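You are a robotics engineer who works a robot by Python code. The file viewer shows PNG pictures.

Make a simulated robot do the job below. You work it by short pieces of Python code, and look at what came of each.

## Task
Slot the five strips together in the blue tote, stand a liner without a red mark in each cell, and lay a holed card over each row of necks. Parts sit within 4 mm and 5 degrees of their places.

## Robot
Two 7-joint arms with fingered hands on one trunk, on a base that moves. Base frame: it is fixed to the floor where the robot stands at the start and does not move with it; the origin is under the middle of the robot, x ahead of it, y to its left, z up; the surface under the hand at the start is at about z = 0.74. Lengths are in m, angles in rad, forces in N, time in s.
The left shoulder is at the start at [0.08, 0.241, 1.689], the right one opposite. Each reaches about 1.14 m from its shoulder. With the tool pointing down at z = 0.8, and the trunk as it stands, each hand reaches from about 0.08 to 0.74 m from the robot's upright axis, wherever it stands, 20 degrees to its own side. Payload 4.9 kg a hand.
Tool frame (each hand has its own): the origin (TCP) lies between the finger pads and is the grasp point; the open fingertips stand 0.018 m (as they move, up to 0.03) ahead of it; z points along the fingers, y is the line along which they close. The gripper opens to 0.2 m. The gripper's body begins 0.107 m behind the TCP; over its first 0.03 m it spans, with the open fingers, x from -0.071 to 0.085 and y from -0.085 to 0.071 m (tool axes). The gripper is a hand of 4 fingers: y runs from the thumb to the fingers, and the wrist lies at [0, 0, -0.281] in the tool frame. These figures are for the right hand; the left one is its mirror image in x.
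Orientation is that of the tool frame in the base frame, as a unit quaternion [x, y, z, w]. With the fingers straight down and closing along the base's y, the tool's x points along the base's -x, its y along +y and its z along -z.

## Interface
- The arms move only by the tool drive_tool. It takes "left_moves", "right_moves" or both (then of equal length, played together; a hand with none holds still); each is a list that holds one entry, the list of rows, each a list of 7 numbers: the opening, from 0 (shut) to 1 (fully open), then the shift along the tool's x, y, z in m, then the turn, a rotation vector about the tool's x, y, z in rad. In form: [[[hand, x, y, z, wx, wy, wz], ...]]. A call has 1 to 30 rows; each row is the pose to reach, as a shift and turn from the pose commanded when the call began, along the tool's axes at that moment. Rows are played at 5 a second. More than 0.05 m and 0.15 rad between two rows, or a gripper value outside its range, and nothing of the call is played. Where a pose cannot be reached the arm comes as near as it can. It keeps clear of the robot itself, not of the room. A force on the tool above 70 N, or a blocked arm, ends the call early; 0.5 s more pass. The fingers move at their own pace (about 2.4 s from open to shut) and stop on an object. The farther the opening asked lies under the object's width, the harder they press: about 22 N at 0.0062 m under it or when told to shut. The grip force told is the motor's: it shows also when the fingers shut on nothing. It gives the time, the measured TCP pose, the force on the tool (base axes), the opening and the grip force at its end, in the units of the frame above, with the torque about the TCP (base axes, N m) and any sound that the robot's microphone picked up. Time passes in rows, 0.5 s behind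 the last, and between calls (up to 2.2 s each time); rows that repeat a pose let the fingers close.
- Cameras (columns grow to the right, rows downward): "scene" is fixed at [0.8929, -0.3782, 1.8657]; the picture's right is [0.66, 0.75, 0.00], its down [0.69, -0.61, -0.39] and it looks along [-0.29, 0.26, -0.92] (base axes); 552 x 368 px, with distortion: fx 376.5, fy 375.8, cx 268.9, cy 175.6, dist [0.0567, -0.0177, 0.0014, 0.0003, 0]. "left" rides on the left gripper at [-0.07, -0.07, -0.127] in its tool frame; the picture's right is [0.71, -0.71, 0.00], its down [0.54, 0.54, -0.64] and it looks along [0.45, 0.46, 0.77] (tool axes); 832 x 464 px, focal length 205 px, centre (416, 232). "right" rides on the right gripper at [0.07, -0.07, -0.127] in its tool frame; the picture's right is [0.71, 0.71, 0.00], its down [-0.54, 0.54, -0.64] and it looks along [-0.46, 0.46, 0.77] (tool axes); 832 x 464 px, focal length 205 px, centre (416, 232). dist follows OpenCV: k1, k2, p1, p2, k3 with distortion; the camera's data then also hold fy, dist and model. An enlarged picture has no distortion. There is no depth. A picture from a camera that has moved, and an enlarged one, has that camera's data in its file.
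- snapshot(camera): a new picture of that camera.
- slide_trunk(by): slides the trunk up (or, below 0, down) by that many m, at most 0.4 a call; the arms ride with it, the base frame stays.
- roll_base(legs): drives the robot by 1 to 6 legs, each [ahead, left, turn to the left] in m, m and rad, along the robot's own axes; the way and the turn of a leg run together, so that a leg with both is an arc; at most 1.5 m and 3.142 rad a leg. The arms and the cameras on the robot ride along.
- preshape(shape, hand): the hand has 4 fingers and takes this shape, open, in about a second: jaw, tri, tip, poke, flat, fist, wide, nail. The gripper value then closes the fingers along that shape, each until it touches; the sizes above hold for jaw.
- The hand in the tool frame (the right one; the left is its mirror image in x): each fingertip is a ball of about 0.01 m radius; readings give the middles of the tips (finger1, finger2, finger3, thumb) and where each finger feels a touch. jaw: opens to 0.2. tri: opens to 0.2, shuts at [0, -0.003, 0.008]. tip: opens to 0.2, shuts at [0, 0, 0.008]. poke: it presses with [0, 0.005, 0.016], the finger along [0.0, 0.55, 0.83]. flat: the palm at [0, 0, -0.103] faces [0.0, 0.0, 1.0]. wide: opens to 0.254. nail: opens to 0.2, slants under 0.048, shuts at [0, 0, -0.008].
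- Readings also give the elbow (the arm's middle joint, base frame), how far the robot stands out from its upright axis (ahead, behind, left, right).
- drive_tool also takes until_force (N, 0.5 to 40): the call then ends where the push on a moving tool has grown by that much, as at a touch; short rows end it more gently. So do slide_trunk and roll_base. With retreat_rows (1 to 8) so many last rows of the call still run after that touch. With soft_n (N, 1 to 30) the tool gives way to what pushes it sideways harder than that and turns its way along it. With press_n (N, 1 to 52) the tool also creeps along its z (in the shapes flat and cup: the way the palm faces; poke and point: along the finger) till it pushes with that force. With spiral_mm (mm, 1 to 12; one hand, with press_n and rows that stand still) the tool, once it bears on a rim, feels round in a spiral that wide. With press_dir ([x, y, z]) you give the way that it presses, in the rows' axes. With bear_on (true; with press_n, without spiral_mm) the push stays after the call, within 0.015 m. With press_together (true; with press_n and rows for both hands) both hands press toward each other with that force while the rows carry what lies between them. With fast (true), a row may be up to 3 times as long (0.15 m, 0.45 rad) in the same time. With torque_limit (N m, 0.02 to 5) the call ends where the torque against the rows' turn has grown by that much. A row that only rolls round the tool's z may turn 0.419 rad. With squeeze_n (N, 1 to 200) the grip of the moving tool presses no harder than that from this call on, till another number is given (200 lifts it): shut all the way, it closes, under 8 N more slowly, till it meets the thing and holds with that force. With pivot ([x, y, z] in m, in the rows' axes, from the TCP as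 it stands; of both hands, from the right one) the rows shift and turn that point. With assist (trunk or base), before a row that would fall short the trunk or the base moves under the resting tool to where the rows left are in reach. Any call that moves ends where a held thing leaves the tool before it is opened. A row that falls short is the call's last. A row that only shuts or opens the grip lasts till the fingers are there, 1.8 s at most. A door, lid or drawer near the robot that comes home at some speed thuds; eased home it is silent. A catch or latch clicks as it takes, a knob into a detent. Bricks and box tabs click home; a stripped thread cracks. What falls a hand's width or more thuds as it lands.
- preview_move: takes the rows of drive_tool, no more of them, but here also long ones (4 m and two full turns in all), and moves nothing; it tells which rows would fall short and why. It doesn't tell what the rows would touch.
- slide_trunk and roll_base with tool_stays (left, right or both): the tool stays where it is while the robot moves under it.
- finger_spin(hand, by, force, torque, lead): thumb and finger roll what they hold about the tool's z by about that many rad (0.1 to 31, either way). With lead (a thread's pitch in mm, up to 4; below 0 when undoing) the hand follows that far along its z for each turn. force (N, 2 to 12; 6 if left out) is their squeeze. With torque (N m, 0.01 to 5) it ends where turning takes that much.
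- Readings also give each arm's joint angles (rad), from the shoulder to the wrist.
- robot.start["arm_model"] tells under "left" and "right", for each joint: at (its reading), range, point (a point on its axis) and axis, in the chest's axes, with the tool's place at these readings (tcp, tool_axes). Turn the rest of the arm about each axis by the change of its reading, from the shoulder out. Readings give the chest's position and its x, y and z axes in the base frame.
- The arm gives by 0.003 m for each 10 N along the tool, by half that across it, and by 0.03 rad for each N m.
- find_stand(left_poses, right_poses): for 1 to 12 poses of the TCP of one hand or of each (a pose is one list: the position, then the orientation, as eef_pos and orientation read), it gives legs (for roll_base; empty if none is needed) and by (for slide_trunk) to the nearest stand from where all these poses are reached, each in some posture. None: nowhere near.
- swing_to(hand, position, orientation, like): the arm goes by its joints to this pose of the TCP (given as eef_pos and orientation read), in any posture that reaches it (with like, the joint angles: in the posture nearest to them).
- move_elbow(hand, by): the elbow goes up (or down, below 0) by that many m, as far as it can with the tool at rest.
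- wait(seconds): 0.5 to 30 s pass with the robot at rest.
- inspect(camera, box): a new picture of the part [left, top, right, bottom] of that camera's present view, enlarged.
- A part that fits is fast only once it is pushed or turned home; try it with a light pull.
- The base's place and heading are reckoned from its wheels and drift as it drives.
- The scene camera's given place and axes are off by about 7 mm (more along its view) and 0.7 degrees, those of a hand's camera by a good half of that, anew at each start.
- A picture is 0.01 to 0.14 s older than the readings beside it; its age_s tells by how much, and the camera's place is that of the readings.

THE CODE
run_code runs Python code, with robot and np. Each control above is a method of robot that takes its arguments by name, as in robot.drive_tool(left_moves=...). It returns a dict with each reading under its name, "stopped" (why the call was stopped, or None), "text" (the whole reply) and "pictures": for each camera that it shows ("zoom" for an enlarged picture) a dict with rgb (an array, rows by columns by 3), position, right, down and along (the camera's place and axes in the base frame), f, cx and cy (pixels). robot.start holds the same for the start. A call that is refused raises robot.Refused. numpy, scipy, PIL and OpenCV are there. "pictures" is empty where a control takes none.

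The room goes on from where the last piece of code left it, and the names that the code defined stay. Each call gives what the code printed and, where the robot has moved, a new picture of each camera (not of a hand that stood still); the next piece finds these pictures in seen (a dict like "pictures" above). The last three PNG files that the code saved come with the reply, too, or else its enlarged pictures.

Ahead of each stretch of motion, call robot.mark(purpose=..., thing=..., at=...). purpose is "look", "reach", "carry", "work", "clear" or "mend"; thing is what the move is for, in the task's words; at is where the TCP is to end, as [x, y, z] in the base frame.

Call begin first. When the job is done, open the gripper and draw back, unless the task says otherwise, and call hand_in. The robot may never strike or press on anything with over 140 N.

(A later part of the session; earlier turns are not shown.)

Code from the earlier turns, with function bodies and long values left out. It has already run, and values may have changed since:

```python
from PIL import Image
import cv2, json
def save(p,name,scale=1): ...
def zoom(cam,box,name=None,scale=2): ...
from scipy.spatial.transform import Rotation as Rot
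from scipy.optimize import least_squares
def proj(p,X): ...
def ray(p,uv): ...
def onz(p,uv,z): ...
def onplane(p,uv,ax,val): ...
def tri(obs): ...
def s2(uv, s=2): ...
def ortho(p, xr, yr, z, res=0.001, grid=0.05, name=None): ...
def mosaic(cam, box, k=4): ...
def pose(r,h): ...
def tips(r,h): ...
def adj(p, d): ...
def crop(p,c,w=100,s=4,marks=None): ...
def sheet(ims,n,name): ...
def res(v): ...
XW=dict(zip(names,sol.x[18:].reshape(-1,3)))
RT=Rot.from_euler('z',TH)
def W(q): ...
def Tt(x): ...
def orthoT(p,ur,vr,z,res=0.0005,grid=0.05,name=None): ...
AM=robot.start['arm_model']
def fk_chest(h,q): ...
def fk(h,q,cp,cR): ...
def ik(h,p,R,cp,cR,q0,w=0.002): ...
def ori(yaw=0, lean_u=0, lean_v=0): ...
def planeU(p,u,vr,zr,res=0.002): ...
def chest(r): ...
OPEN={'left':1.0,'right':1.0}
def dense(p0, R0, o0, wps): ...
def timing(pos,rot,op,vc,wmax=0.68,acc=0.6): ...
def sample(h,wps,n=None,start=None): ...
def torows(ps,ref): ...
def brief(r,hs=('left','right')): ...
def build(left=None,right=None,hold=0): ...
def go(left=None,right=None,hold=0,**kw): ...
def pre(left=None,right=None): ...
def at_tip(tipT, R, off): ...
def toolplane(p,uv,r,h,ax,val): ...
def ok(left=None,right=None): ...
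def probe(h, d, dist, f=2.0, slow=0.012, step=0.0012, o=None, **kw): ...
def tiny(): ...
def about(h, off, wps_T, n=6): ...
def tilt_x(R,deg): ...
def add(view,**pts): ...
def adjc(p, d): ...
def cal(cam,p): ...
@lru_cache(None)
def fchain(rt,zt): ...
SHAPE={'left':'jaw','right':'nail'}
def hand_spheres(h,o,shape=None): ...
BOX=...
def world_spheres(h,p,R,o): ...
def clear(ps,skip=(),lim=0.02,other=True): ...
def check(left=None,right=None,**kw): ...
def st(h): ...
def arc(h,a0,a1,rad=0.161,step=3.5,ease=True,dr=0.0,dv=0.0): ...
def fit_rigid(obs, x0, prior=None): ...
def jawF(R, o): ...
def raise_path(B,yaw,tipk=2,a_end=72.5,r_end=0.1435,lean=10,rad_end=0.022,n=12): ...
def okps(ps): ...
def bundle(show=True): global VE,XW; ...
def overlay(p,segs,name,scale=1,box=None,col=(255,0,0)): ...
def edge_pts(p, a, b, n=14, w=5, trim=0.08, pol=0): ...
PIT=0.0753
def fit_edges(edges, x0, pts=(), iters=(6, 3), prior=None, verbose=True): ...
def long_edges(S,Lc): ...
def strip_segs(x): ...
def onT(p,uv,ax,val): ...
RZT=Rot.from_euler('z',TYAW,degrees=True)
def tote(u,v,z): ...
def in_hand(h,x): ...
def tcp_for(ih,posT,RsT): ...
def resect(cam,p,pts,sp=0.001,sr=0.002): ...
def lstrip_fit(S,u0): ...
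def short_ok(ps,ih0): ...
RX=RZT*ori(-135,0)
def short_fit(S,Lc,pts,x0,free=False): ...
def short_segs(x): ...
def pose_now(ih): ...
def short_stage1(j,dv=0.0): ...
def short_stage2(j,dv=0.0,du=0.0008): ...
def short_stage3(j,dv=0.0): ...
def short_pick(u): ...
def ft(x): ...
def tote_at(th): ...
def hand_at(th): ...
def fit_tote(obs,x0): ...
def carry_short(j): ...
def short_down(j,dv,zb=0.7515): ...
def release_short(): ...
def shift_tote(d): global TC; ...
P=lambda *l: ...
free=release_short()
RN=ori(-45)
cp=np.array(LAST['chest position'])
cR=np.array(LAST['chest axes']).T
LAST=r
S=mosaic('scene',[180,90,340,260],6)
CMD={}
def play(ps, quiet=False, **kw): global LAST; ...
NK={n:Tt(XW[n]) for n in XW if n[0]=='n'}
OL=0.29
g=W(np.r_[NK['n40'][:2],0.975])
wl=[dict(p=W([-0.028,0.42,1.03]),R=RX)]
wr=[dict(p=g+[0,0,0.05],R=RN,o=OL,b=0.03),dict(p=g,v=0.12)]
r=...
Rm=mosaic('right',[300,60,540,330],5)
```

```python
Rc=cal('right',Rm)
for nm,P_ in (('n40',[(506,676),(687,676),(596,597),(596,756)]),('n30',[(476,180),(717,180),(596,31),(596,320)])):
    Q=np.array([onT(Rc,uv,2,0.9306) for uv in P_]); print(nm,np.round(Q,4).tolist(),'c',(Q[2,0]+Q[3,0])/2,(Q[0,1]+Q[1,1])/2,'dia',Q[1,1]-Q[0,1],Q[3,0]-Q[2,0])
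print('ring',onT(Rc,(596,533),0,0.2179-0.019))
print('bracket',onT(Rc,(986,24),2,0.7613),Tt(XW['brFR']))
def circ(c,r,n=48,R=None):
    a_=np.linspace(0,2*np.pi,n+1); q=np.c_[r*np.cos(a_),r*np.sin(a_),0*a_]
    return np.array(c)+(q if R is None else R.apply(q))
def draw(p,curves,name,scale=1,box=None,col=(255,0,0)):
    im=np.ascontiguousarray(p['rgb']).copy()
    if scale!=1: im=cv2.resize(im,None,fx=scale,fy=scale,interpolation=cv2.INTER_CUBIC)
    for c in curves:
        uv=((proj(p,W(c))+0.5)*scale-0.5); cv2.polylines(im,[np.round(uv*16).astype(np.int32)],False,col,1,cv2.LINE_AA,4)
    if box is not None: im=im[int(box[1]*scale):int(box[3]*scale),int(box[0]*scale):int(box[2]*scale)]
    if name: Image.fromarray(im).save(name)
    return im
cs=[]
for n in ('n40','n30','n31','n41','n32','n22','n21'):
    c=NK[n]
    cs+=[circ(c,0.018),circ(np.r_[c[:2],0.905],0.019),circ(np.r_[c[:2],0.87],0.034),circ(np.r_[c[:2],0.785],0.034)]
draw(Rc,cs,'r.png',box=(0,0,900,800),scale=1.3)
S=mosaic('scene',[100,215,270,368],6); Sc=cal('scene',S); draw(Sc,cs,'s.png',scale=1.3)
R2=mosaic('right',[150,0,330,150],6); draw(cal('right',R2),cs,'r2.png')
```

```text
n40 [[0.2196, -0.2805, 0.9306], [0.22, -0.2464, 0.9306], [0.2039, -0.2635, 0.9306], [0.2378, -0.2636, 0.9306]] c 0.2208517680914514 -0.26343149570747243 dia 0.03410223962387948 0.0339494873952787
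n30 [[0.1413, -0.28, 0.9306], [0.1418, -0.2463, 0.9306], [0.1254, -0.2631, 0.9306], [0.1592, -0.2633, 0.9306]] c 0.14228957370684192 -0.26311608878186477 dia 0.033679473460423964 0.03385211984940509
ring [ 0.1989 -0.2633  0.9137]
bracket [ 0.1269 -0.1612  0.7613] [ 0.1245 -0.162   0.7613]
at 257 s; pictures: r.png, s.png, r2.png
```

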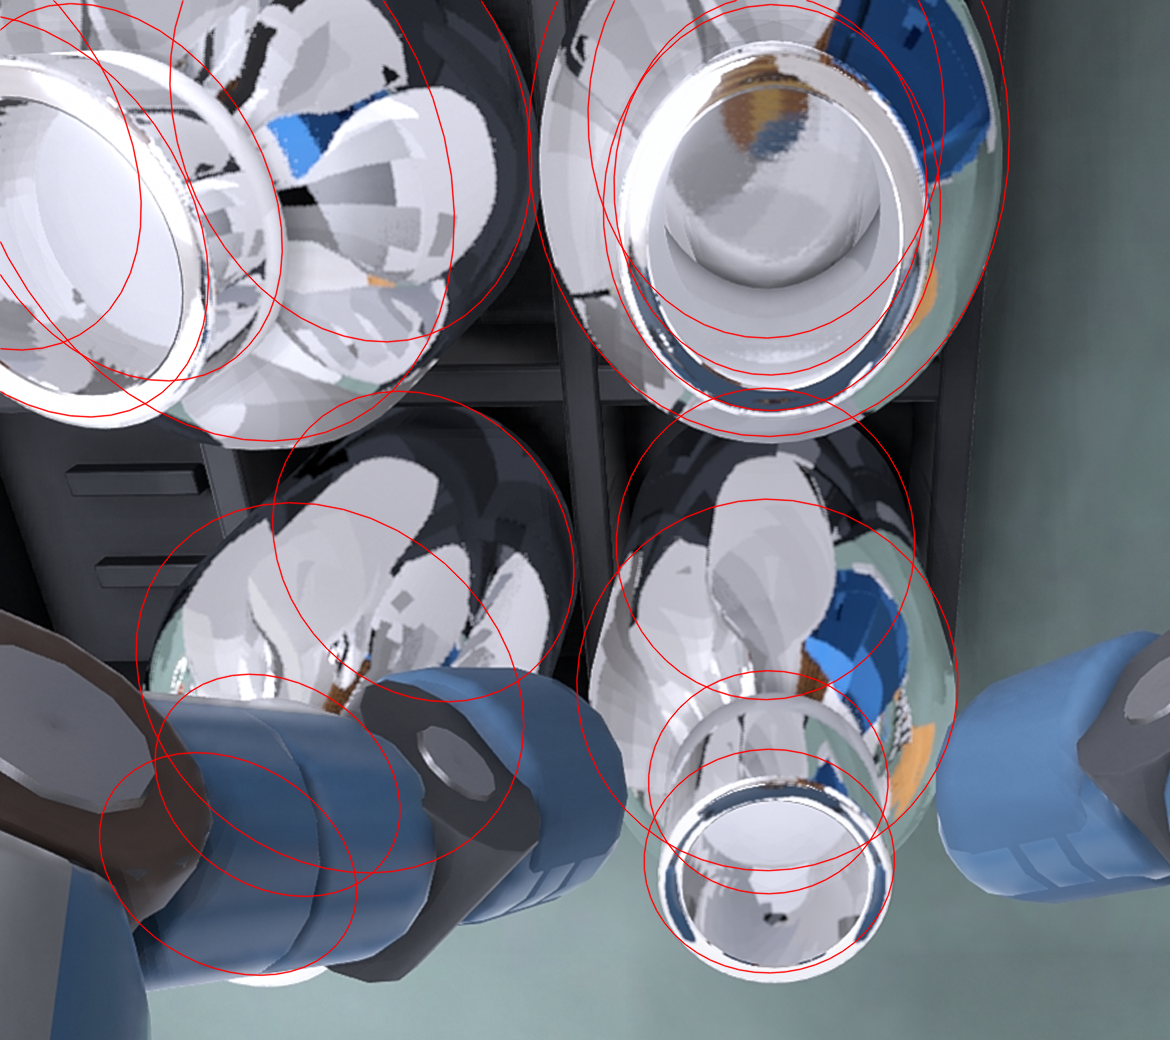

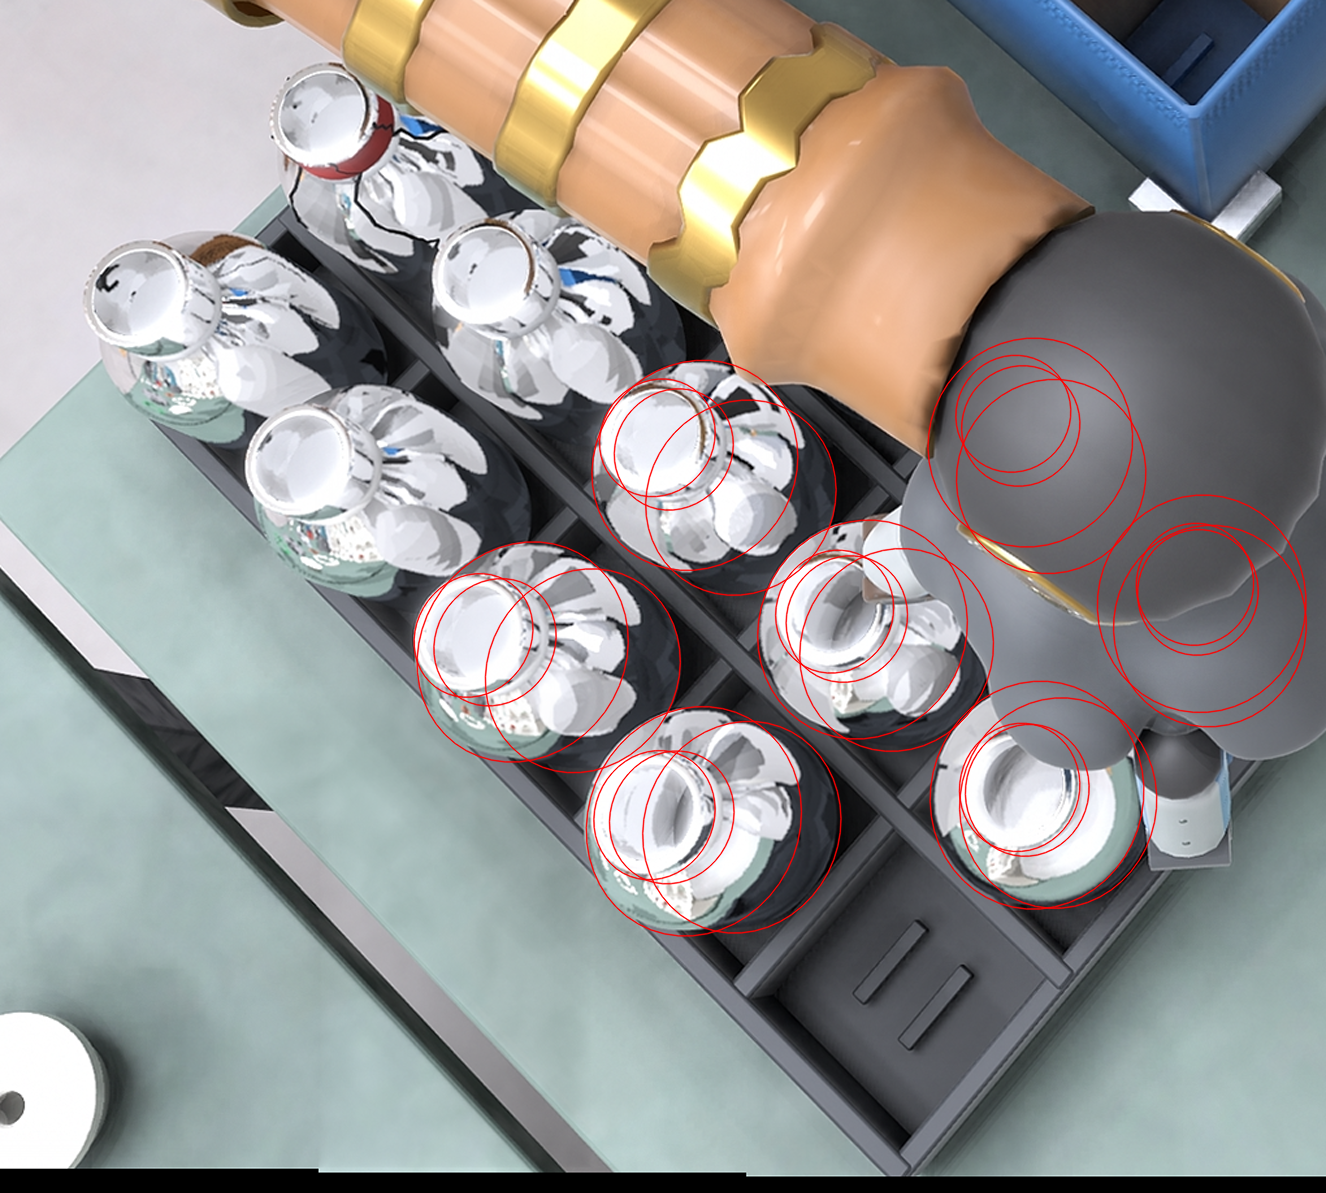

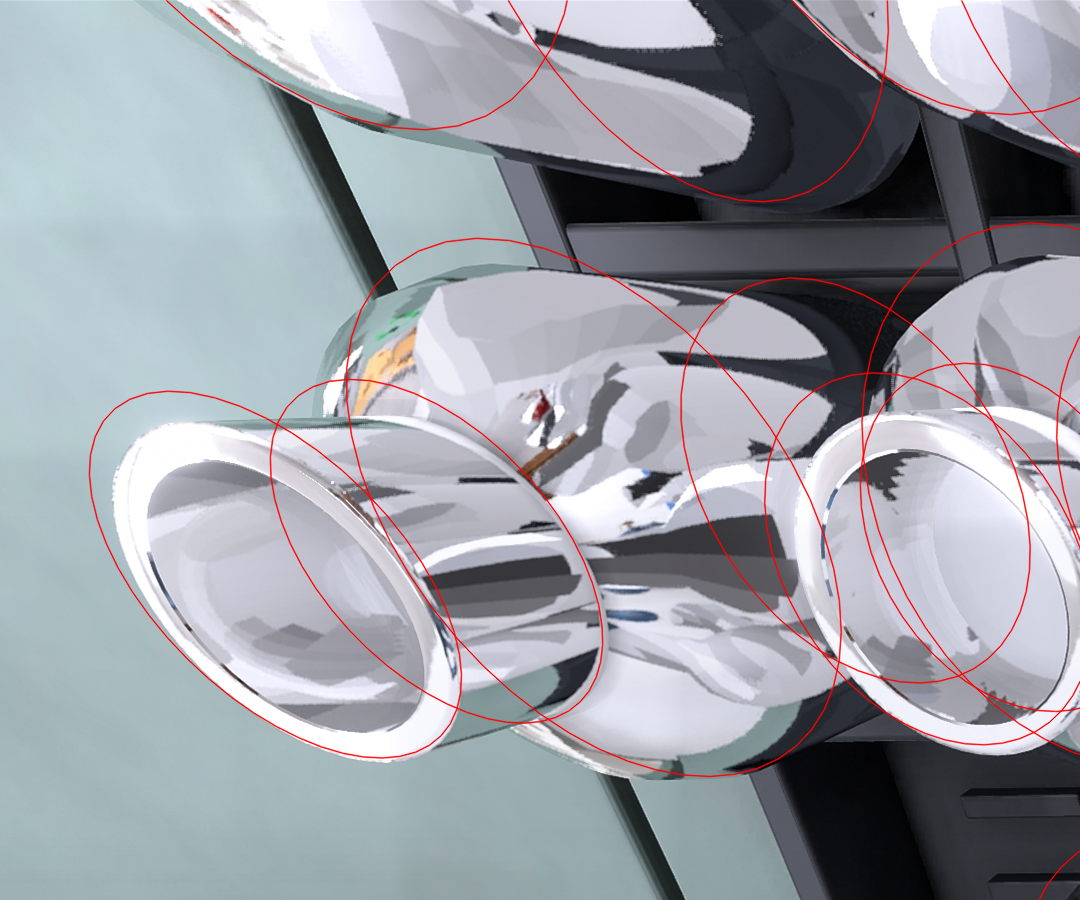

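```python
ZL=0.9285; ZH=1.125
def cell(i,j): return tote(i*PIT,(j-1.5)*PIT,0)[:2]
g=W([0.219,-0.264,ZL])
ps=build(right=[dict(p=g,R=RN,v=0.1)])['right']+[(g,RN,0.0)]*3
r=play({'right':ps},squeeze_n=10); st('right')
def carry_liner(i,j,zh=ZH):
    p,R=pose(LAST,'right'); e=W(np.r_[cell(i,j),zh])
    return [dict(p=p+[0,0,0.05],v=0.09),dict(p=np.r_[p[:2],1.140],b=0.015),dict(p=np.r_[e[:2],1.136],R=RN,b=0.008),dict(p=e,v=0.08)]
wp=carry_liner(1,3); check(right=wp)
Rm=mosaic('right',[300,60,540,330],5); save(Rm,'r.png')
```

```text
err mm [ 0.8  0.5 -0.9]
  > right joints allow a turn about the tool's z of: [4.014, -2.443]
  > stops so far: 1, the hardest at 75 N
R t=260.4 T=[ 0.2198 -0.2635  0.9276] yaw=-45.01 lean(u,v)=(-0.21,0.10) F=[ 0.5  0.4 -0.1] w=0.0307 g=7.4 elb=[-0.19 -0.28  1.3 ] q6=-1.42 q7=-0.68
mean [ 0.0694 -0.0088  0.29  ] touch [[0.016, -0.0011, 0.0083], [-0.0011, 0.0165, 0.0079], [-0.0178, -0.0012, 0.0074], [-0.0009, -0.0182, 0.0083]] 
tips [[0.0232, 0.0004, 0.0083], [0.0001, 0.0227, 0.0076], [-0.0251, 0.0002, 0.0071], [0.0001, -0.0249, 0.0087]] 
 [[0.2037, -0.2469, 0.9192], [0.2358, -0.2474, 0.92], [0.2377, -0.2811, 0.9206], [0.2022, -0.2811, 0.9189]]
17 rows; near: {('right', 'linerN'): (-0.0081, 'tip0', 0)}
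reach True
at 260 s; pictures: scene, right, r.png
```

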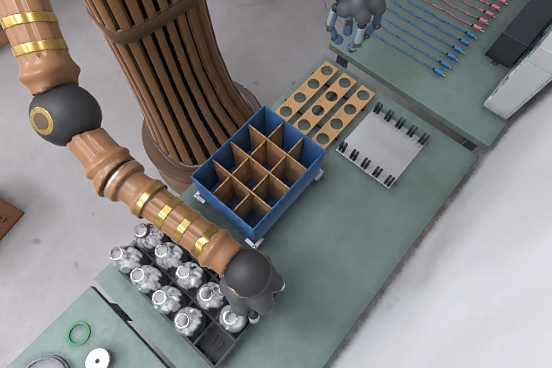

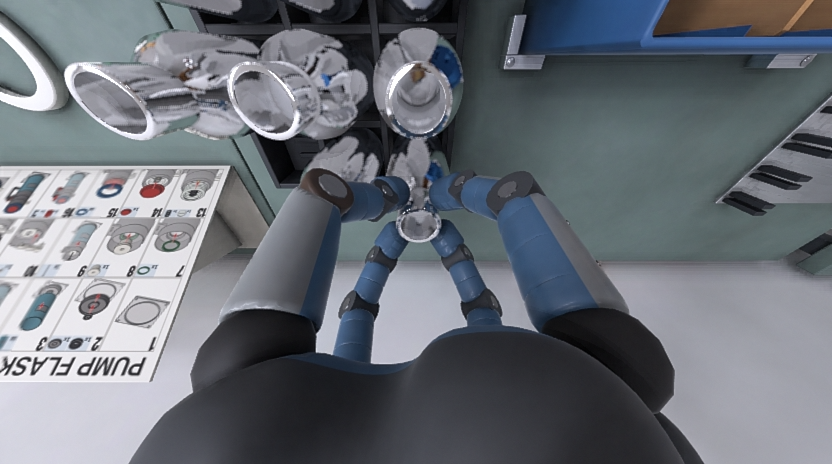

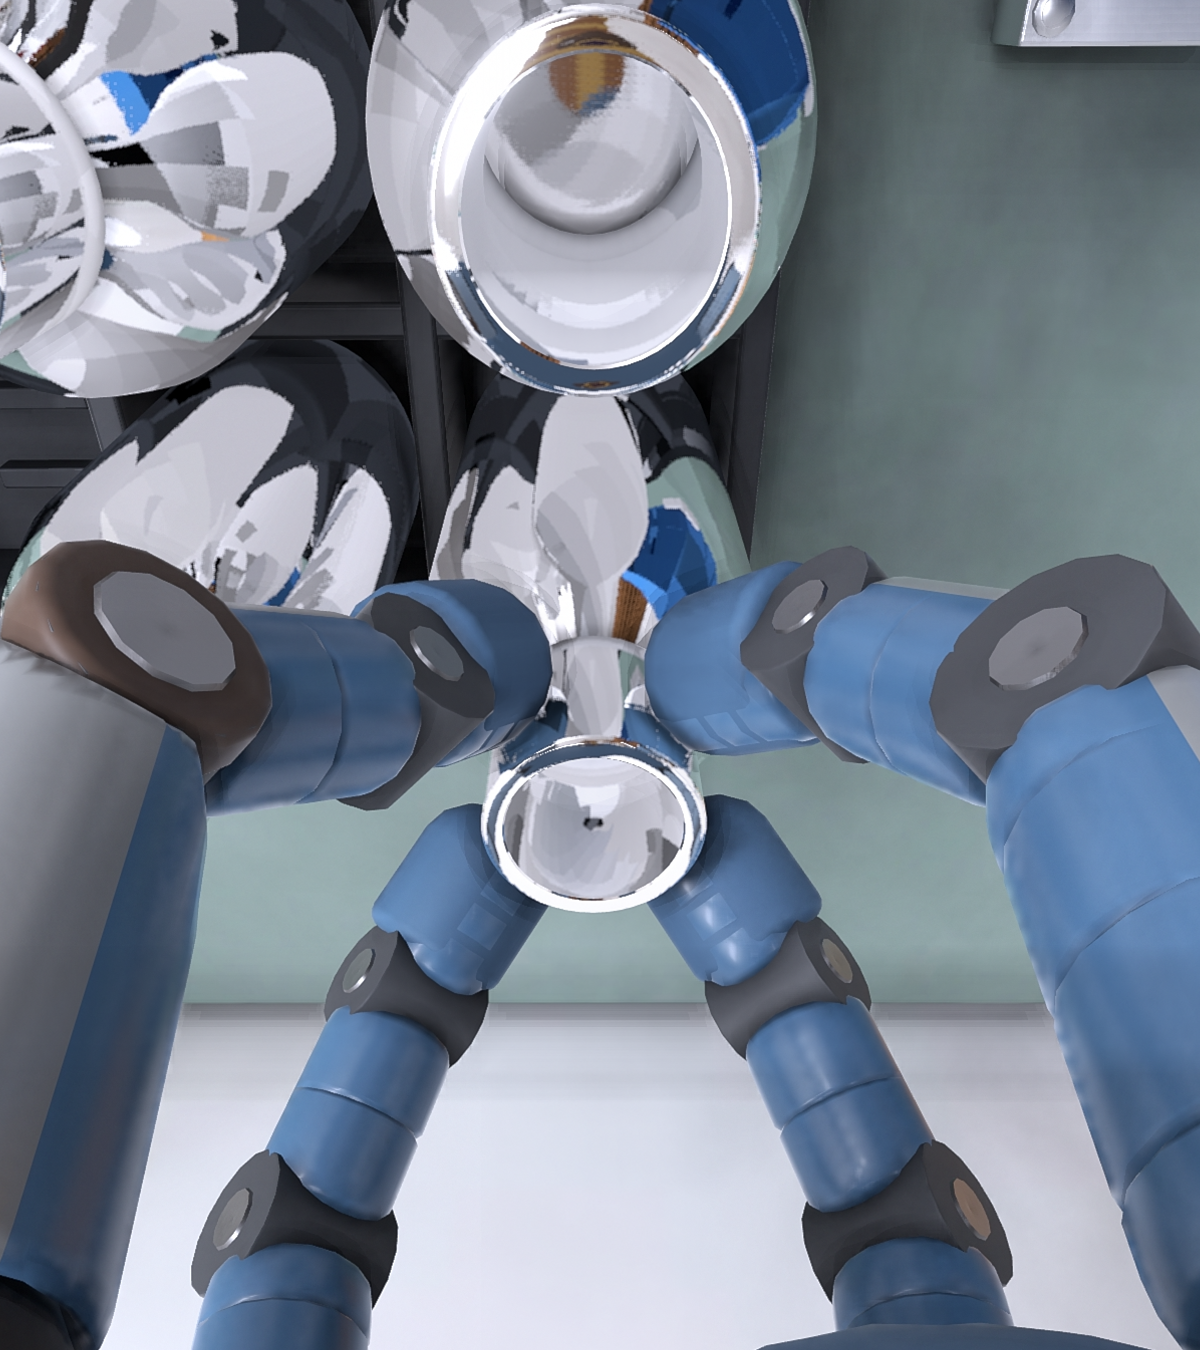

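```python
robot.mark(purpose='carry',thing='liner',at=W(np.r_[cell(1,3),ZL]).tolist())
r=go(right=wp); st('right')
Rm=mosaic('right',[330,60,510,260],6); save(Rm,'r.png')
S=mosaic('scene',[230,70,370,230],6); save(S,'s.png')
Lm=mosaic('left',[0,100,260,400],4); save(Lm,'l.png')
```

```text
err mm [-0.1  0.4 -1.2]
  > right joints allow a turn about the tool's z of: [2.793, -3.491]
  > stops so far: 1, the hardest at 75 N
R t=264.3 T=[0.0792 0.113  1.1238] yaw=-45.01 lean(u,v)=(-0.16,0.20) F=[-0.2  0.4 -1.9] w=0.0287 g=9.9 elb=[-0.13 -0.25  1.36] q6=-1.74 q7=0.36
mean None touch [[0.0149, -0.0003, 0.0081], [-0.0023, 0.0171, 0.0081], [-0.0185, -0.0013, 0.0081], [-0.0014, -0.0175, 0.008]] 
tips [[0.0232, 0.0008, 0.0082], [-0.001, 0.0232, 0.0079], [-0.0258, -0.0004, 0.0079], [0.0002, -0.0241, 0.0079]] 
 [[0.0634, 0.1299, 1.1155], [0.0963, 0.1286, 1.1159], [0.0972, 0.0944, 1.116], [0.062, 0.096, 1.1159]]
at 264 s; pictures: scene, right, r.png, s.png, l.png
```

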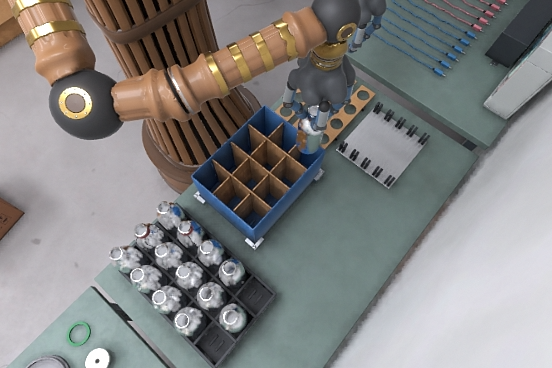

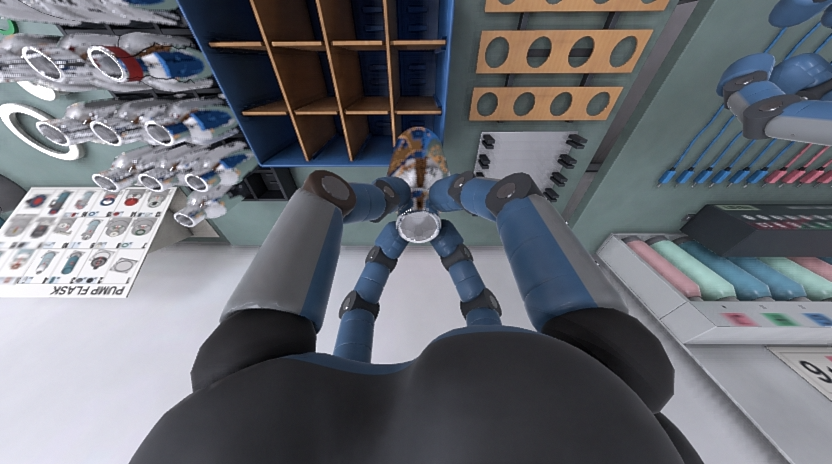

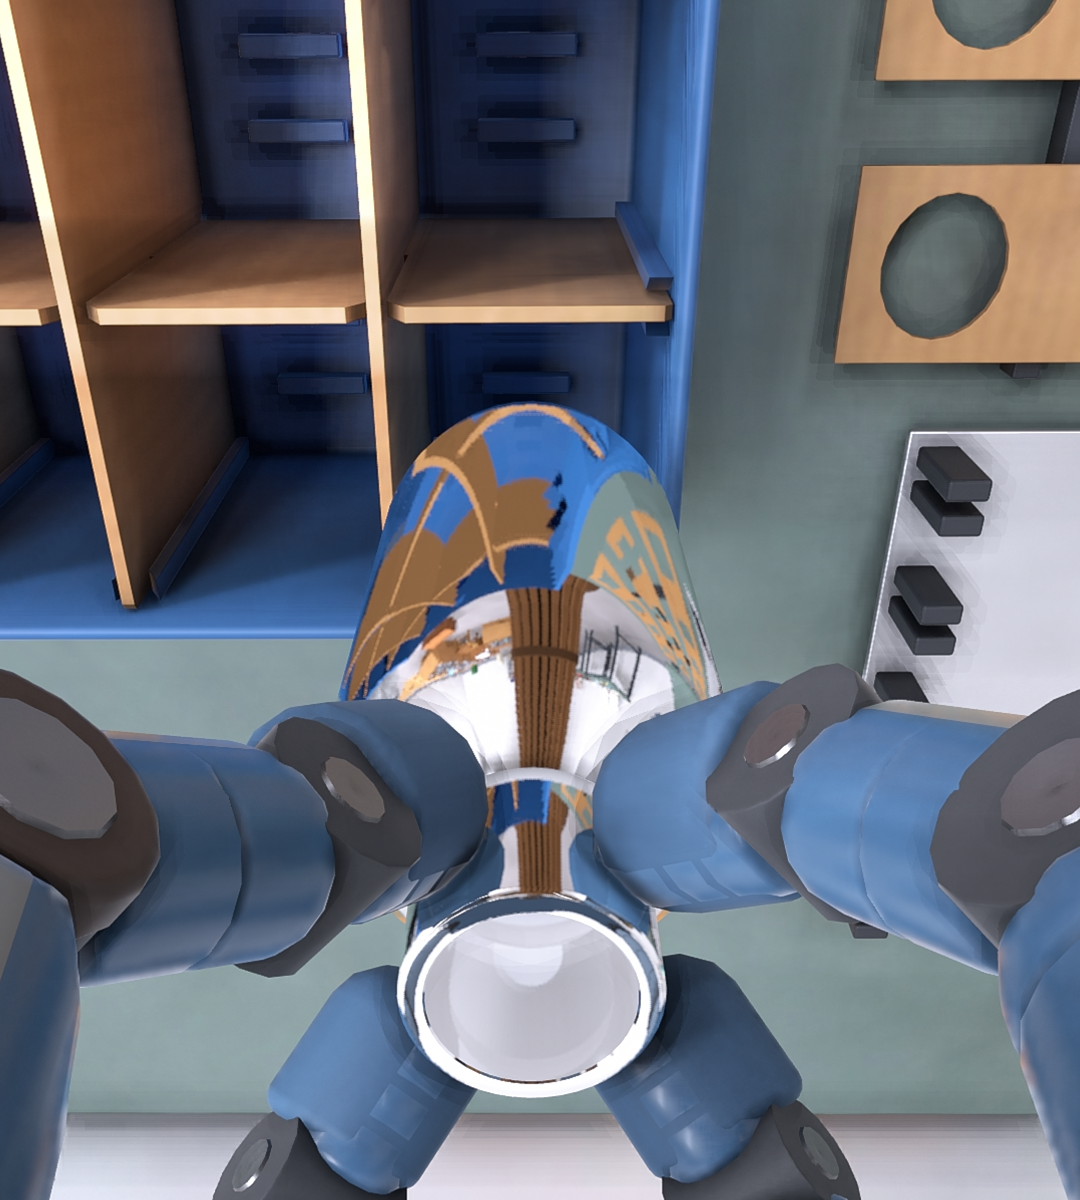

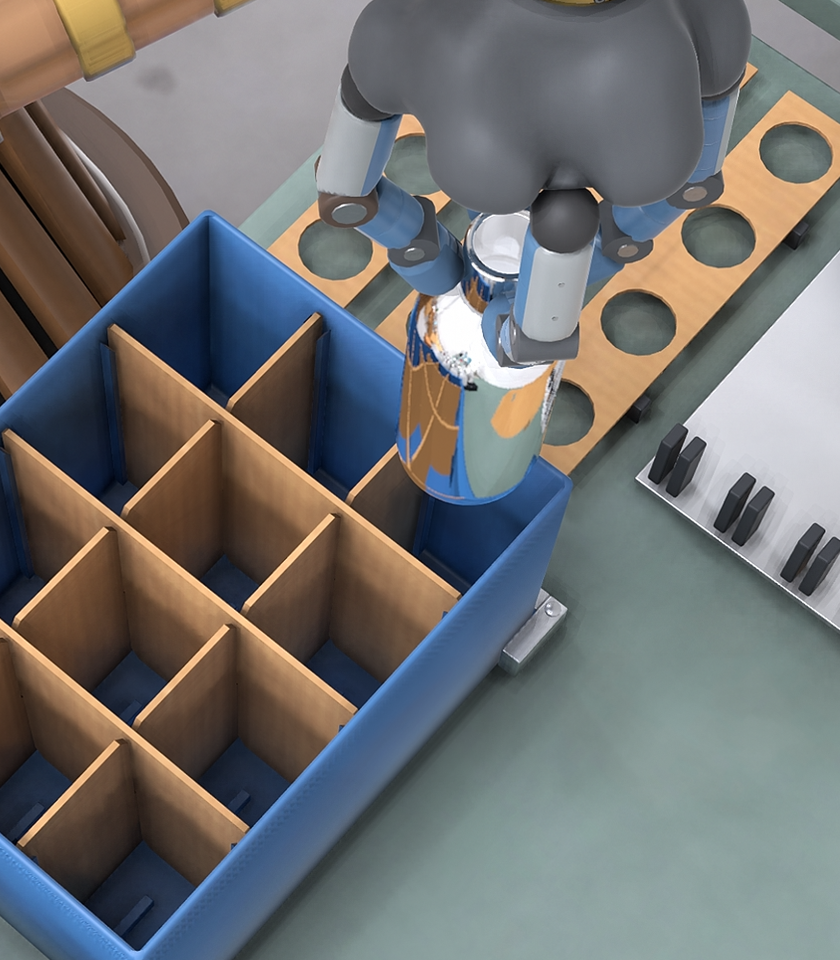

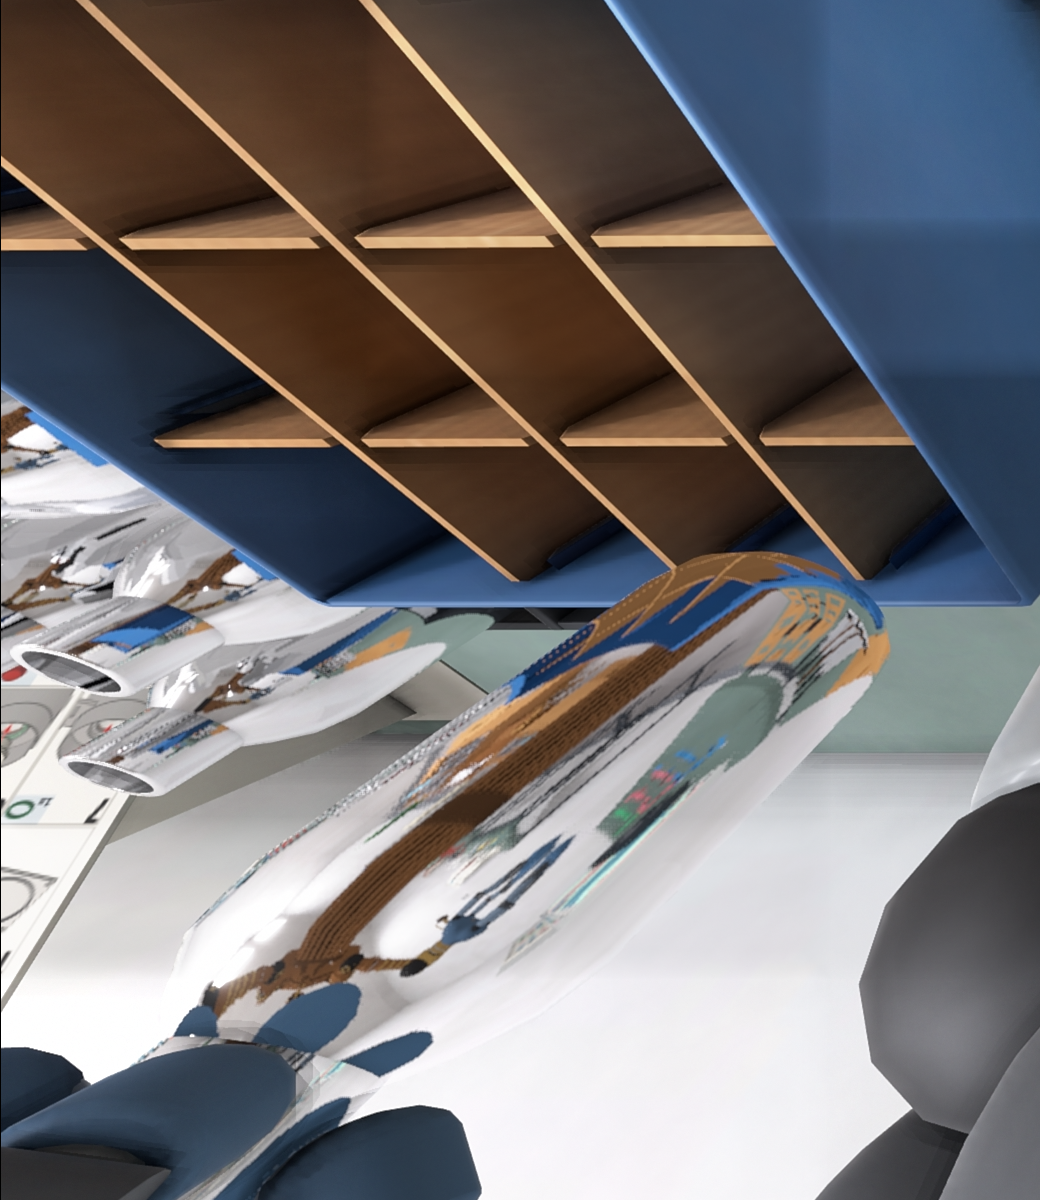

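```python
obsR={'q00aL':(578,44),'q00aR':(478,44),'q00bL':(575,129),'q00bR':(479,129),'q01aL':(341,45),'q01aR':(239,45),'q01bL':(347,130),'q01bR':(249,130),'q10bL':(569,382),'q10bR':(484,382),'q11bL':(365,382),'q11bR':(280,382)}
Rc=cal('right',Rm); print(np.mean([onT(Rc,uv,2,0.7493)-Tt(XW[n]) for n,uv in obsR.items()],0))
Rr=resect('right',Rm,obsR); Sr=resect('scene',S,{'brFL':(550,609),'rimFL':(569,482)}); Lc=cal('left',Lm)
def sil_res(p,uvs,top,bot,Rb,f):
    # signed gap between pixel rays and a cylinder (axis top->bot, table axes) with a rounded foot
    ax=(top-bot)/np.linalg.norm(top-bot); L_=np.linalg.norm(top-bot); out=[]
    for uv in uvs:
        o,d=ray(p,uv); o=Tt(o); d=RT.inv().apply(d); d=d/np.linalg.norm(d)
        s0=(bot+ax*0.05-o)@d; ss=s0+np.linspace(-0.15,0.15,601); Q=o+ss[:,None]*d-bot
        h=Q@ax; rr=np.linalg.norm(Q-h[:,None]*ax,axis=1)
        a1=rr-(Rb-f); a2=np.maximum(f-h,h-(L_-0.06))
        out.append((np.hypot(np.maximum(a1,0),np.maximum(a2,0))+np.minimum(np.maximum(a1,a2),0)-f).min())
    return np.array(out)
sR=[(528,401),(470,412),(425,445),(395,492),(590,415),(640,457),(668,503),(352,645),(375,560),(700,610),(718,680)]
sS=[(398,445),(410,474),(435,496),(465,505),(500,498),(527,478),(540,452),(402,380)]
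sL=[(740,552),(790,556),(840,574),(875,605),(890,645),(880,680),(600,618),(500,690),(800,765)]
tp=Tt(tips(LAST,'right')).mean(0); print('tips',tp,'cell',cell(1,3))
def f_(x,cams):
    top=np.r_[x[0:2],tp[2]]; bot=x[2:5]
    return np.concatenate([sil_res(c,u_,top,bot,x[5],x[6])*1000 for c,u_ in cams]+[(x[:2]-tp[:2])*1000*0.7,[(x[6]-0.006)*100]])
for cams in ([(Rr,sR),(Sr,sS),(Lc,sL)],[(Rc,sR),(Sr,sS),(Lc,sL)],[(Rr,sR),(Sr,sS)]):
    s=least_squares(f_,np.r_[tp[:2],tp[:2],0.948,0.033,0.006],args=(cams,),x_scale=0.001,diff_step=None); print(np.round(s.x,4),s.fun.round(1))
print('rim',[np.round(onT(Rr,uv,2,tp[2]+0.0105),4) for uv in [(397,995),(666,995),(531,886),(531,1097)]])
print('grid from right cam: long1',onT(Rr,(530,314),2,0.905),'short3',onT(Rr,(373,314),2,0.905),'rimL',onT(Rr,(686,314),2,0.9145),'rimF',onT(Rr,(200,633),2,0.9145))
print('model',tote(PIT/2,PIT,0),tote(0.1116+0.002,0.1496+0.002,0))
```

```text
[0.0776 0.0016 0.    ]
resect [-0.0011 -0.0008 -0.0102  0.1391 -0.0021 -0.0003] 69.5
resect [-0.      0.0001  0.0001 -0.      0.0004 -0.0002] 0.8
tips [0.0797 0.1122 1.1158] cell [0.0793 0.1125]
[ 0.0792  0.1131  0.0719  0.1056  0.9855  0.074  -0.0704] [-0.  -0.1 -0.1 -0.1  0.  -0.1 -0.2  0.   0.  -0.1 -0.1 -0.1 -0.1 -0.1 -0.  -0.  -0.1 -0.  -0.1 -0.1  0.   1.2 -0.2 -0.1 -0.1 -0.1 -0.2 -0.1 -0.4
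  0.6 -7.6]
[0.0782 0.1136 0.0801 0.113  0.9488 0.0322 0.0217] [-1.2 -1.1 -1.2 -1.1 -0.7 -0.2  1.  -0.8 -0.9  0.7  0.4  0.5  0.5  0.6  0.7  0.  -0.  -0.3  1.2  0.7  0.5  0.3 -0.6 -0.9 -0.2  1.3  1.   0.1 -1.
  1.   1.6]
[0.0796 0.1121 0.0701 0.1164 1.0581 1.0499 0.0015] [-0.   0.1  0.1 -0.1 -0.   0.1 -0.1 -0.   0.   0.1  0.1  0.   0.1 -0.   0.1 -0.   0.  -0.1  0.  -0.1 -0.1 -0.4]
rim [array([0.0536, 0.0961, 1.1263]), array([0.0537, 0.129 , 1.1263]), array([0.039 , 0.1125, 1.1263]), array([0.0689, 0.1125, 1.1263])]
grid from right cam: long1 [-0.0115  0.1133  0.905 ] short3 [-0.0119  0.0745  0.905 ] rimL [-0.0115  0.1507  0.9145] rimF [0.0627 0.023  0.9145]
model [0.0415 0.075  0.    ] [0.1178 0.151  0.    ]
at 264 s; pictures: none, as the robot has not moved
```

```python
for c_ in '012':
    for e_ in 'LR': XW['q2%sb%s'%(c_,e_)]=XW['q1%sb%s'%(c_,e_)]+RT.apply(RZT.apply([PIT,0,0]))
obsR={'q10aL':(578,44),'q10aR':(478,44),'q10bL':(575,129),'q10bR':(479,129),'q11aL':(341,45),'q11aR':(239,45),'q11bL':(347,130),'q11bR':(249,130),'q20bL':(569,382),'q20bR':(484,382),'q21bL':(365,382),'q21bR':(280,382)}
print(np.round([onT(Rc,uv,2,0.7493)-Tt(XW[n]) for n,uv in obsR.items()],4))
Rr=resect('right',Rm,obsR)
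for nm,c in (('cal',Rc),('res',Rr)):
    print(nm,'long2',onT(c,(530,314),2,0.905),'short3',onT(c,(373,314),2,0.905),'rimL',onT(c,(686,314),2,0.9145),'rimF',onT(c,(200,633),2,0.9145))
    print('  rim',[np.round(onT(c,uv,2,tp[2]+0.0105),4) for uv in [(397,995),(666,995),(531,886),(531,1097)]])
print('left cam: long1',onT(Lc,(680,241),2,0.905),'long2',onT(Lc,(830,441),2,0.905),'short3',onT(Lc,(745,441),2,0.905),'short2',onT(Lc,(545,441),2,0.905),'rimF',onT(Lc,(500,603),2,0.9145))
for cams in ([(Rr,sR),(Sr,sS),(Lc,sL)],[(Rr,sR),(Sr,sS)]):
    s=least_squares(f_,np.r_[tp[:2],tp[:2],0.948,0.033,0.006],args=(cams,),x_scale=0.001,bounds=([-1,-1,-1,-1,0.93,0.03,0.002],[1,1,1,1,0.96,0.036,0.03])); print(np.round(s.x,4),s.fun.round(1))
```

```text
[[ 0.0028  0.0023  0.0001]
 [ 0.0022  0.0022 -0.0001]
 [ 0.0022  0.0019  0.0001]
 [ 0.0017  0.0021 -0.    ]
 [ 0.0031  0.0021 -0.0001]
 [ 0.0025  0.0011 -0.0001]
 [ 0.0029  0.0022  0.0001]
 [ 0.0021  0.0013 -0.0001]
 [ 0.002   0.0018  0.0001]
 [ 0.0016  0.0023 -0.    ]
 [ 0.0024  0.002   0.0001]
 [ 0.0017  0.002  -0.0001]]
resect [-0.0012 -0.0006 -0.0011  0.0021 -0.0014 -0.0008] 2.8
cal long2 [0.0438 0.1147 0.905 ] short3 [0.0436 0.0761 0.905 ] rimL [0.0424 0.1518 0.9145] rimF [0.1197 0.0224 0.9145]
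  rim [array([0.0816, 0.0968, 1.1263]), array([0.0817, 0.1309, 1.1263]), array([0.0652, 0.1138, 1.1263]), array([0.0994, 0.1138, 1.1263])]
res long2 [0.042  0.1129 0.905 ] short3 [0.0417 0.0744 0.905 ] rimL [0.0406 0.1501 0.9145] rimF [0.1179 0.0205 0.9145]
  rim [array([0.0803, 0.0953, 1.1263]), array([0.0804, 0.1295, 1.1263]), array([0.0639, 0.1124, 1.1263]), array([0.0981, 0.1124, 1.1263])]
left cam: long1 [-0.0341  0.1086  0.905 ] long2 [0.0414 0.1066 0.905 ] short3 [0.0412 0.0746 0.905 ] short2 [ 0.0406 -0.0008  0.905 ] rimF [ 0.1161 -0.0768  0.9145]
[0.0793 0.1124 0.0794 0.1125 0.9485 0.0326 0.0227] [-0.3  0.2  0.1  0.  -0.3 -0.5  0.1 -0.   0.   0.3  0.  -0.6 -0.4 -0.1  0.2 -0.1  0.1 -0.1  0.3  0.2  0.3  0.4 -0.3 -0.4  0.2  0.3  0.2  0.2 -0.3
  0.1  1.7]
[0.0794 0.1124 0.0796 0.1123 0.9591 0.0326 0.0104] [-0.1  0.2  0.1 -0.1 -0.1 -0.4  0.3  0.   0.   0.4  0.1 -0.6 -0.3  0.2  0.5 -0.1 -0.2 -0.3  0.5 -0.2  0.1  0.4]
at 264 s; pictures: none, as the robot has not moved
```

```python
p,R=pose(LAST,'right')
e=np.r_[p[:2],0.945]
r=go(right=[dict(p=p-[0,0,0.02],v=0.08),dict(p=e,v=0.11)])
r=probe('right',[0,0,-1],0.024,f=3,slow=0.014,step=0.002); st('right')
S=mosaic('scene',[230,70,370,230],6); save(S,'s.png')
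```

```text
err mm [0.4 0.  0.3]
  > right joints allow a turn about the tool's z of: [3.142, -3.491]
  > stops so far: 1, the hardest at 75 N
R t=267.1 T=[0.0796 0.113  0.9453] yaw=-45.01 lean(u,v)=(-0.16,0.20) F=[-0.6 -1.1 -1.1] w=0.0296 g=10.0 elb=[-0.17 -0.22  1.29] q6=-1.48 q7=0.24
STOPPED: stopped in row 9 (right hand): the force on the tool changed by as much as was asked; the commanded pose now lies on the row's line, as far along as the tool got
  > right joints allow a turn about the tool's z of: [3.316, -3.491]
  > stops so far: 1, the hardest at 75 N
  > stopped in row 9 (right hand): the force on the tool changed by as much as was asked; the commanded pose now lies on the row's line, as far along as the tool got
R t=269.4 T=[0.0818 0.1121 0.9258] yaw=-45.01 lean(u,v)=(-0.16,0.20) F=[-0.5 -0.1  0.2] w=0.0296 g=9.8 elb=[-0.17 -0.21  1.29] q6=-1.45 q7=0.22
mean None touch [[0.0148, -0.0002, 0.0079], [-0.0017, 0.0167, 0.0078], [-0.0201, -0.0019, 0.0077], [-0.0015, -0.0162, 0.008]] 
tips [[0.0227, 0.0015, 0.0073], [-0.001, 0.0232, 0.0079], [-0.0257, 0.0009, 0.0078], [0.0002, -0.0241, 0.0079]] 
 [[0.0668, 0.1292, 0.9184], [0.0989, 0.1278, 0.9179], [0.1006, 0.0946, 0.9181], [0.0646, 0.0952, 0.9179]]
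at 269 s; pictures: scene, right, s.png
```

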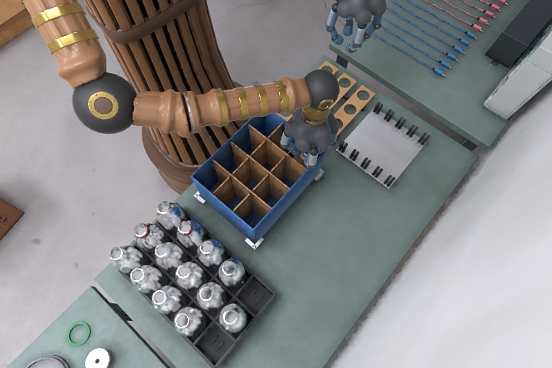

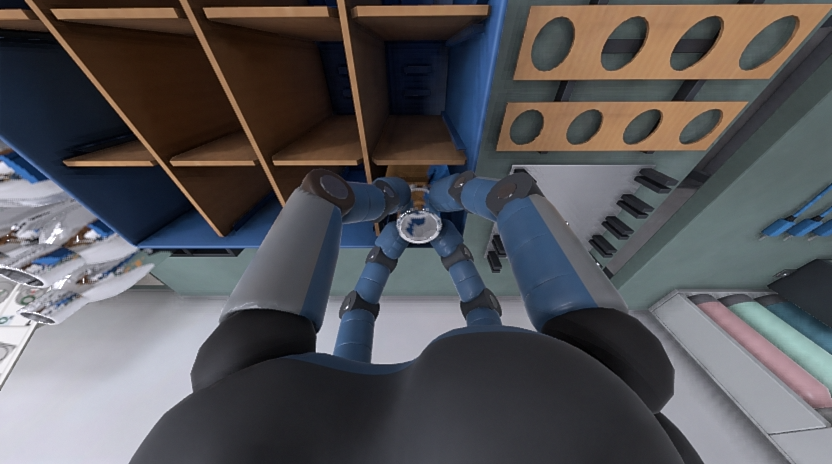

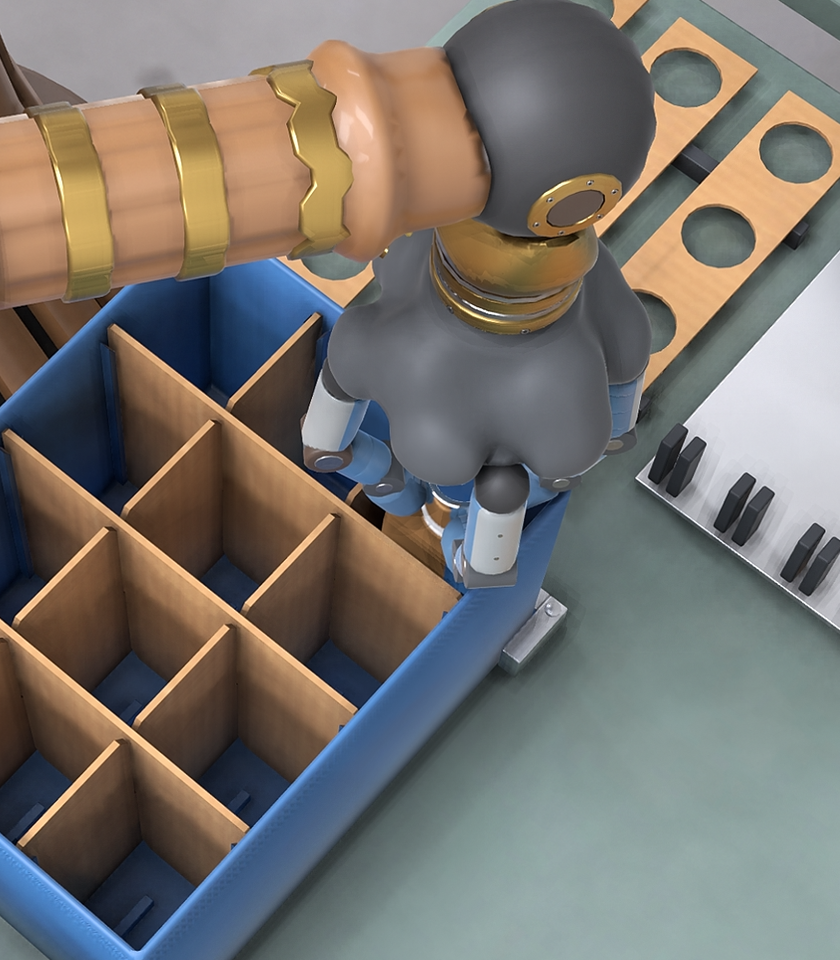

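```python
def liner_release(du=0.0):
    p,R=pose(LAST,'right')
    r=play({'right':[(p+RT.apply([du,0,0]),R,0.235)]*(2 if du else 1)},quiet=True)
    free=r['right_width']>0.043 and not r.get('right_touch'); print('released',free,r['right_width'],r.get('right_touch'))
    return free
def liner_fetch(n,i,j):
    global ZPICK
    p,R=pose(LAST,'right'); g=W(np.r_[NK[n][:2]+[0.001,0],ZL])
    wp=[dict(p=p+[0,0,0.02],v=0.08),dict(p=np.r_[p[:2],0.985],b=0.02),dict(p=np.r_[g[:2],0.99],R=RN,b=0.02),dict(p=g+[0,0,0.024],v=0.1),dict(p=g,v=0.07)]
    if not ok(right=wp): return False
    ps=build(right=wp)['right']; ps=[(a_,b_,0.235 if k<3 else OL) for k,(a_,b_,c_) in enumerate(ps)]
    robot.mark(purpose='reach',thing='liner',at=g.tolist())
    r=play({'right':ps})
    if r['stopped'] or r.get('right_touch') or np.linalg.norm(pose(r,'right')[0]-g)>0.004: print('look first'); return False
    pm=pose(r,'right')[0]; q=g if np.linalg.norm(pm-g)>0.0015 else pm
    r=play({'right':[(q,RN,0.0)]*3},quiet=True,squeeze_n=10); ZPICK=pose(r,'right')[0][2]
    tc=r.get('right_touch') or [None]; print('grip',r['right_width'],r['right_grip_force'],'tips',np.round(np.mean(r['right_fingertips'],0),4),'z',ZPICK)
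    if not(all(tc) and 0.026<r['right_width']<0.035): print('grip?',tc); return False
    wp=carry_liner(i,j)
    if not ok(right=wp): return False
    robot.mark(purpose='carry',thing='liner',at=W(np.r_[cell(i,j),ZL]).tolist())
    r=go(right=wp); liner_view(i,j); return not r['stopped']
def liner_view(i,j):
    Rm=mosaic('right',[350,90,490,250],6); Rc=cal('right',Rm); S=mosaic('scene',[180,70,350,260],4); Sc=cal('scene',S)
    tp=Tt(tips(LAST,'right')).mean(0); c=cell(i,j); zb=tp[2]-0.1673
    print('neck - cell mm',np.round((tp[:2]-c)*1000,1))
    def cs(o): return [circ(np.r_[c+o,zb+0.022-0.022*np.cos(a_)],0.0106+0.022*np.sin(a_)) for a_ in (1.3,)]+[circ(np.r_[c+o,zb+0.1],0.0326)]
    A=draw(Rc,cs(np.array([0.0017,0.0017])),None); B_=draw(Sc,cs(np.zeros(2)),None,scale=960/760)
    Image.fromarray(np.hstack([A[:960],B_[:960]])).save('v.png')
def liner_set(i,j,d=(0,0)):
    p,R=pose(LAST,'right'); tp=Tt(tips(LAST,'right')).mean(0); off=RT.apply(np.r_[cell(i,j)+d-tp[:2],0]); q=p+off
    e=np.r_[q[:2],ZPICK-0.0018]
    r=go(right=[dict(p=q-[0,0,0.022],v=0.07),dict(p=q-[0,0,0.06],v=0.07),dict(p=e+[0,0,0.012],v=0.12),dict(p=e,v=0.02)])
    print('neck - cell mm',np.round((Tt(tips(r,'right')).mean(0)[:2]-cell(i,j))*1000,1))
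    return not r['stopped'] and np.linalg.norm(r['right_ft_force'])<6
robot.mark(purpose='clear',thing='liner',at=(pose(LAST,'right')[0]+[0,0,0.05]).tolist())
if liner_release(-0.002): print(liner_fetch('n30',0,3))
```

```text
released False 0.0388 None
at 270 s; pictures: scene, right
```

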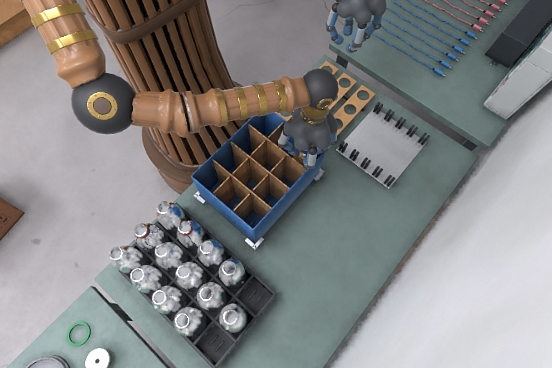

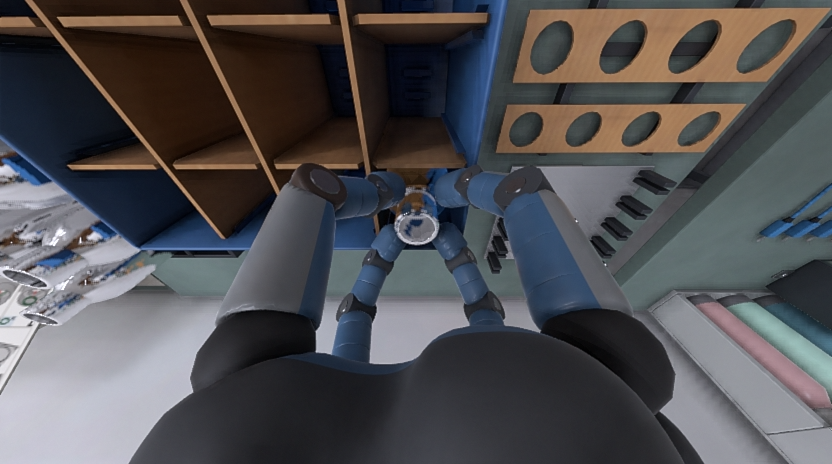

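```python
r=robot.inspect(camera='right',box=[347,180,486,258]); save(r['pictures']['zoom'],'r.png')
print(r['text'][:900])
```

```text
5.95 times; it has an f, cx and cy of its own
at 270 s; pictures: r.png
```

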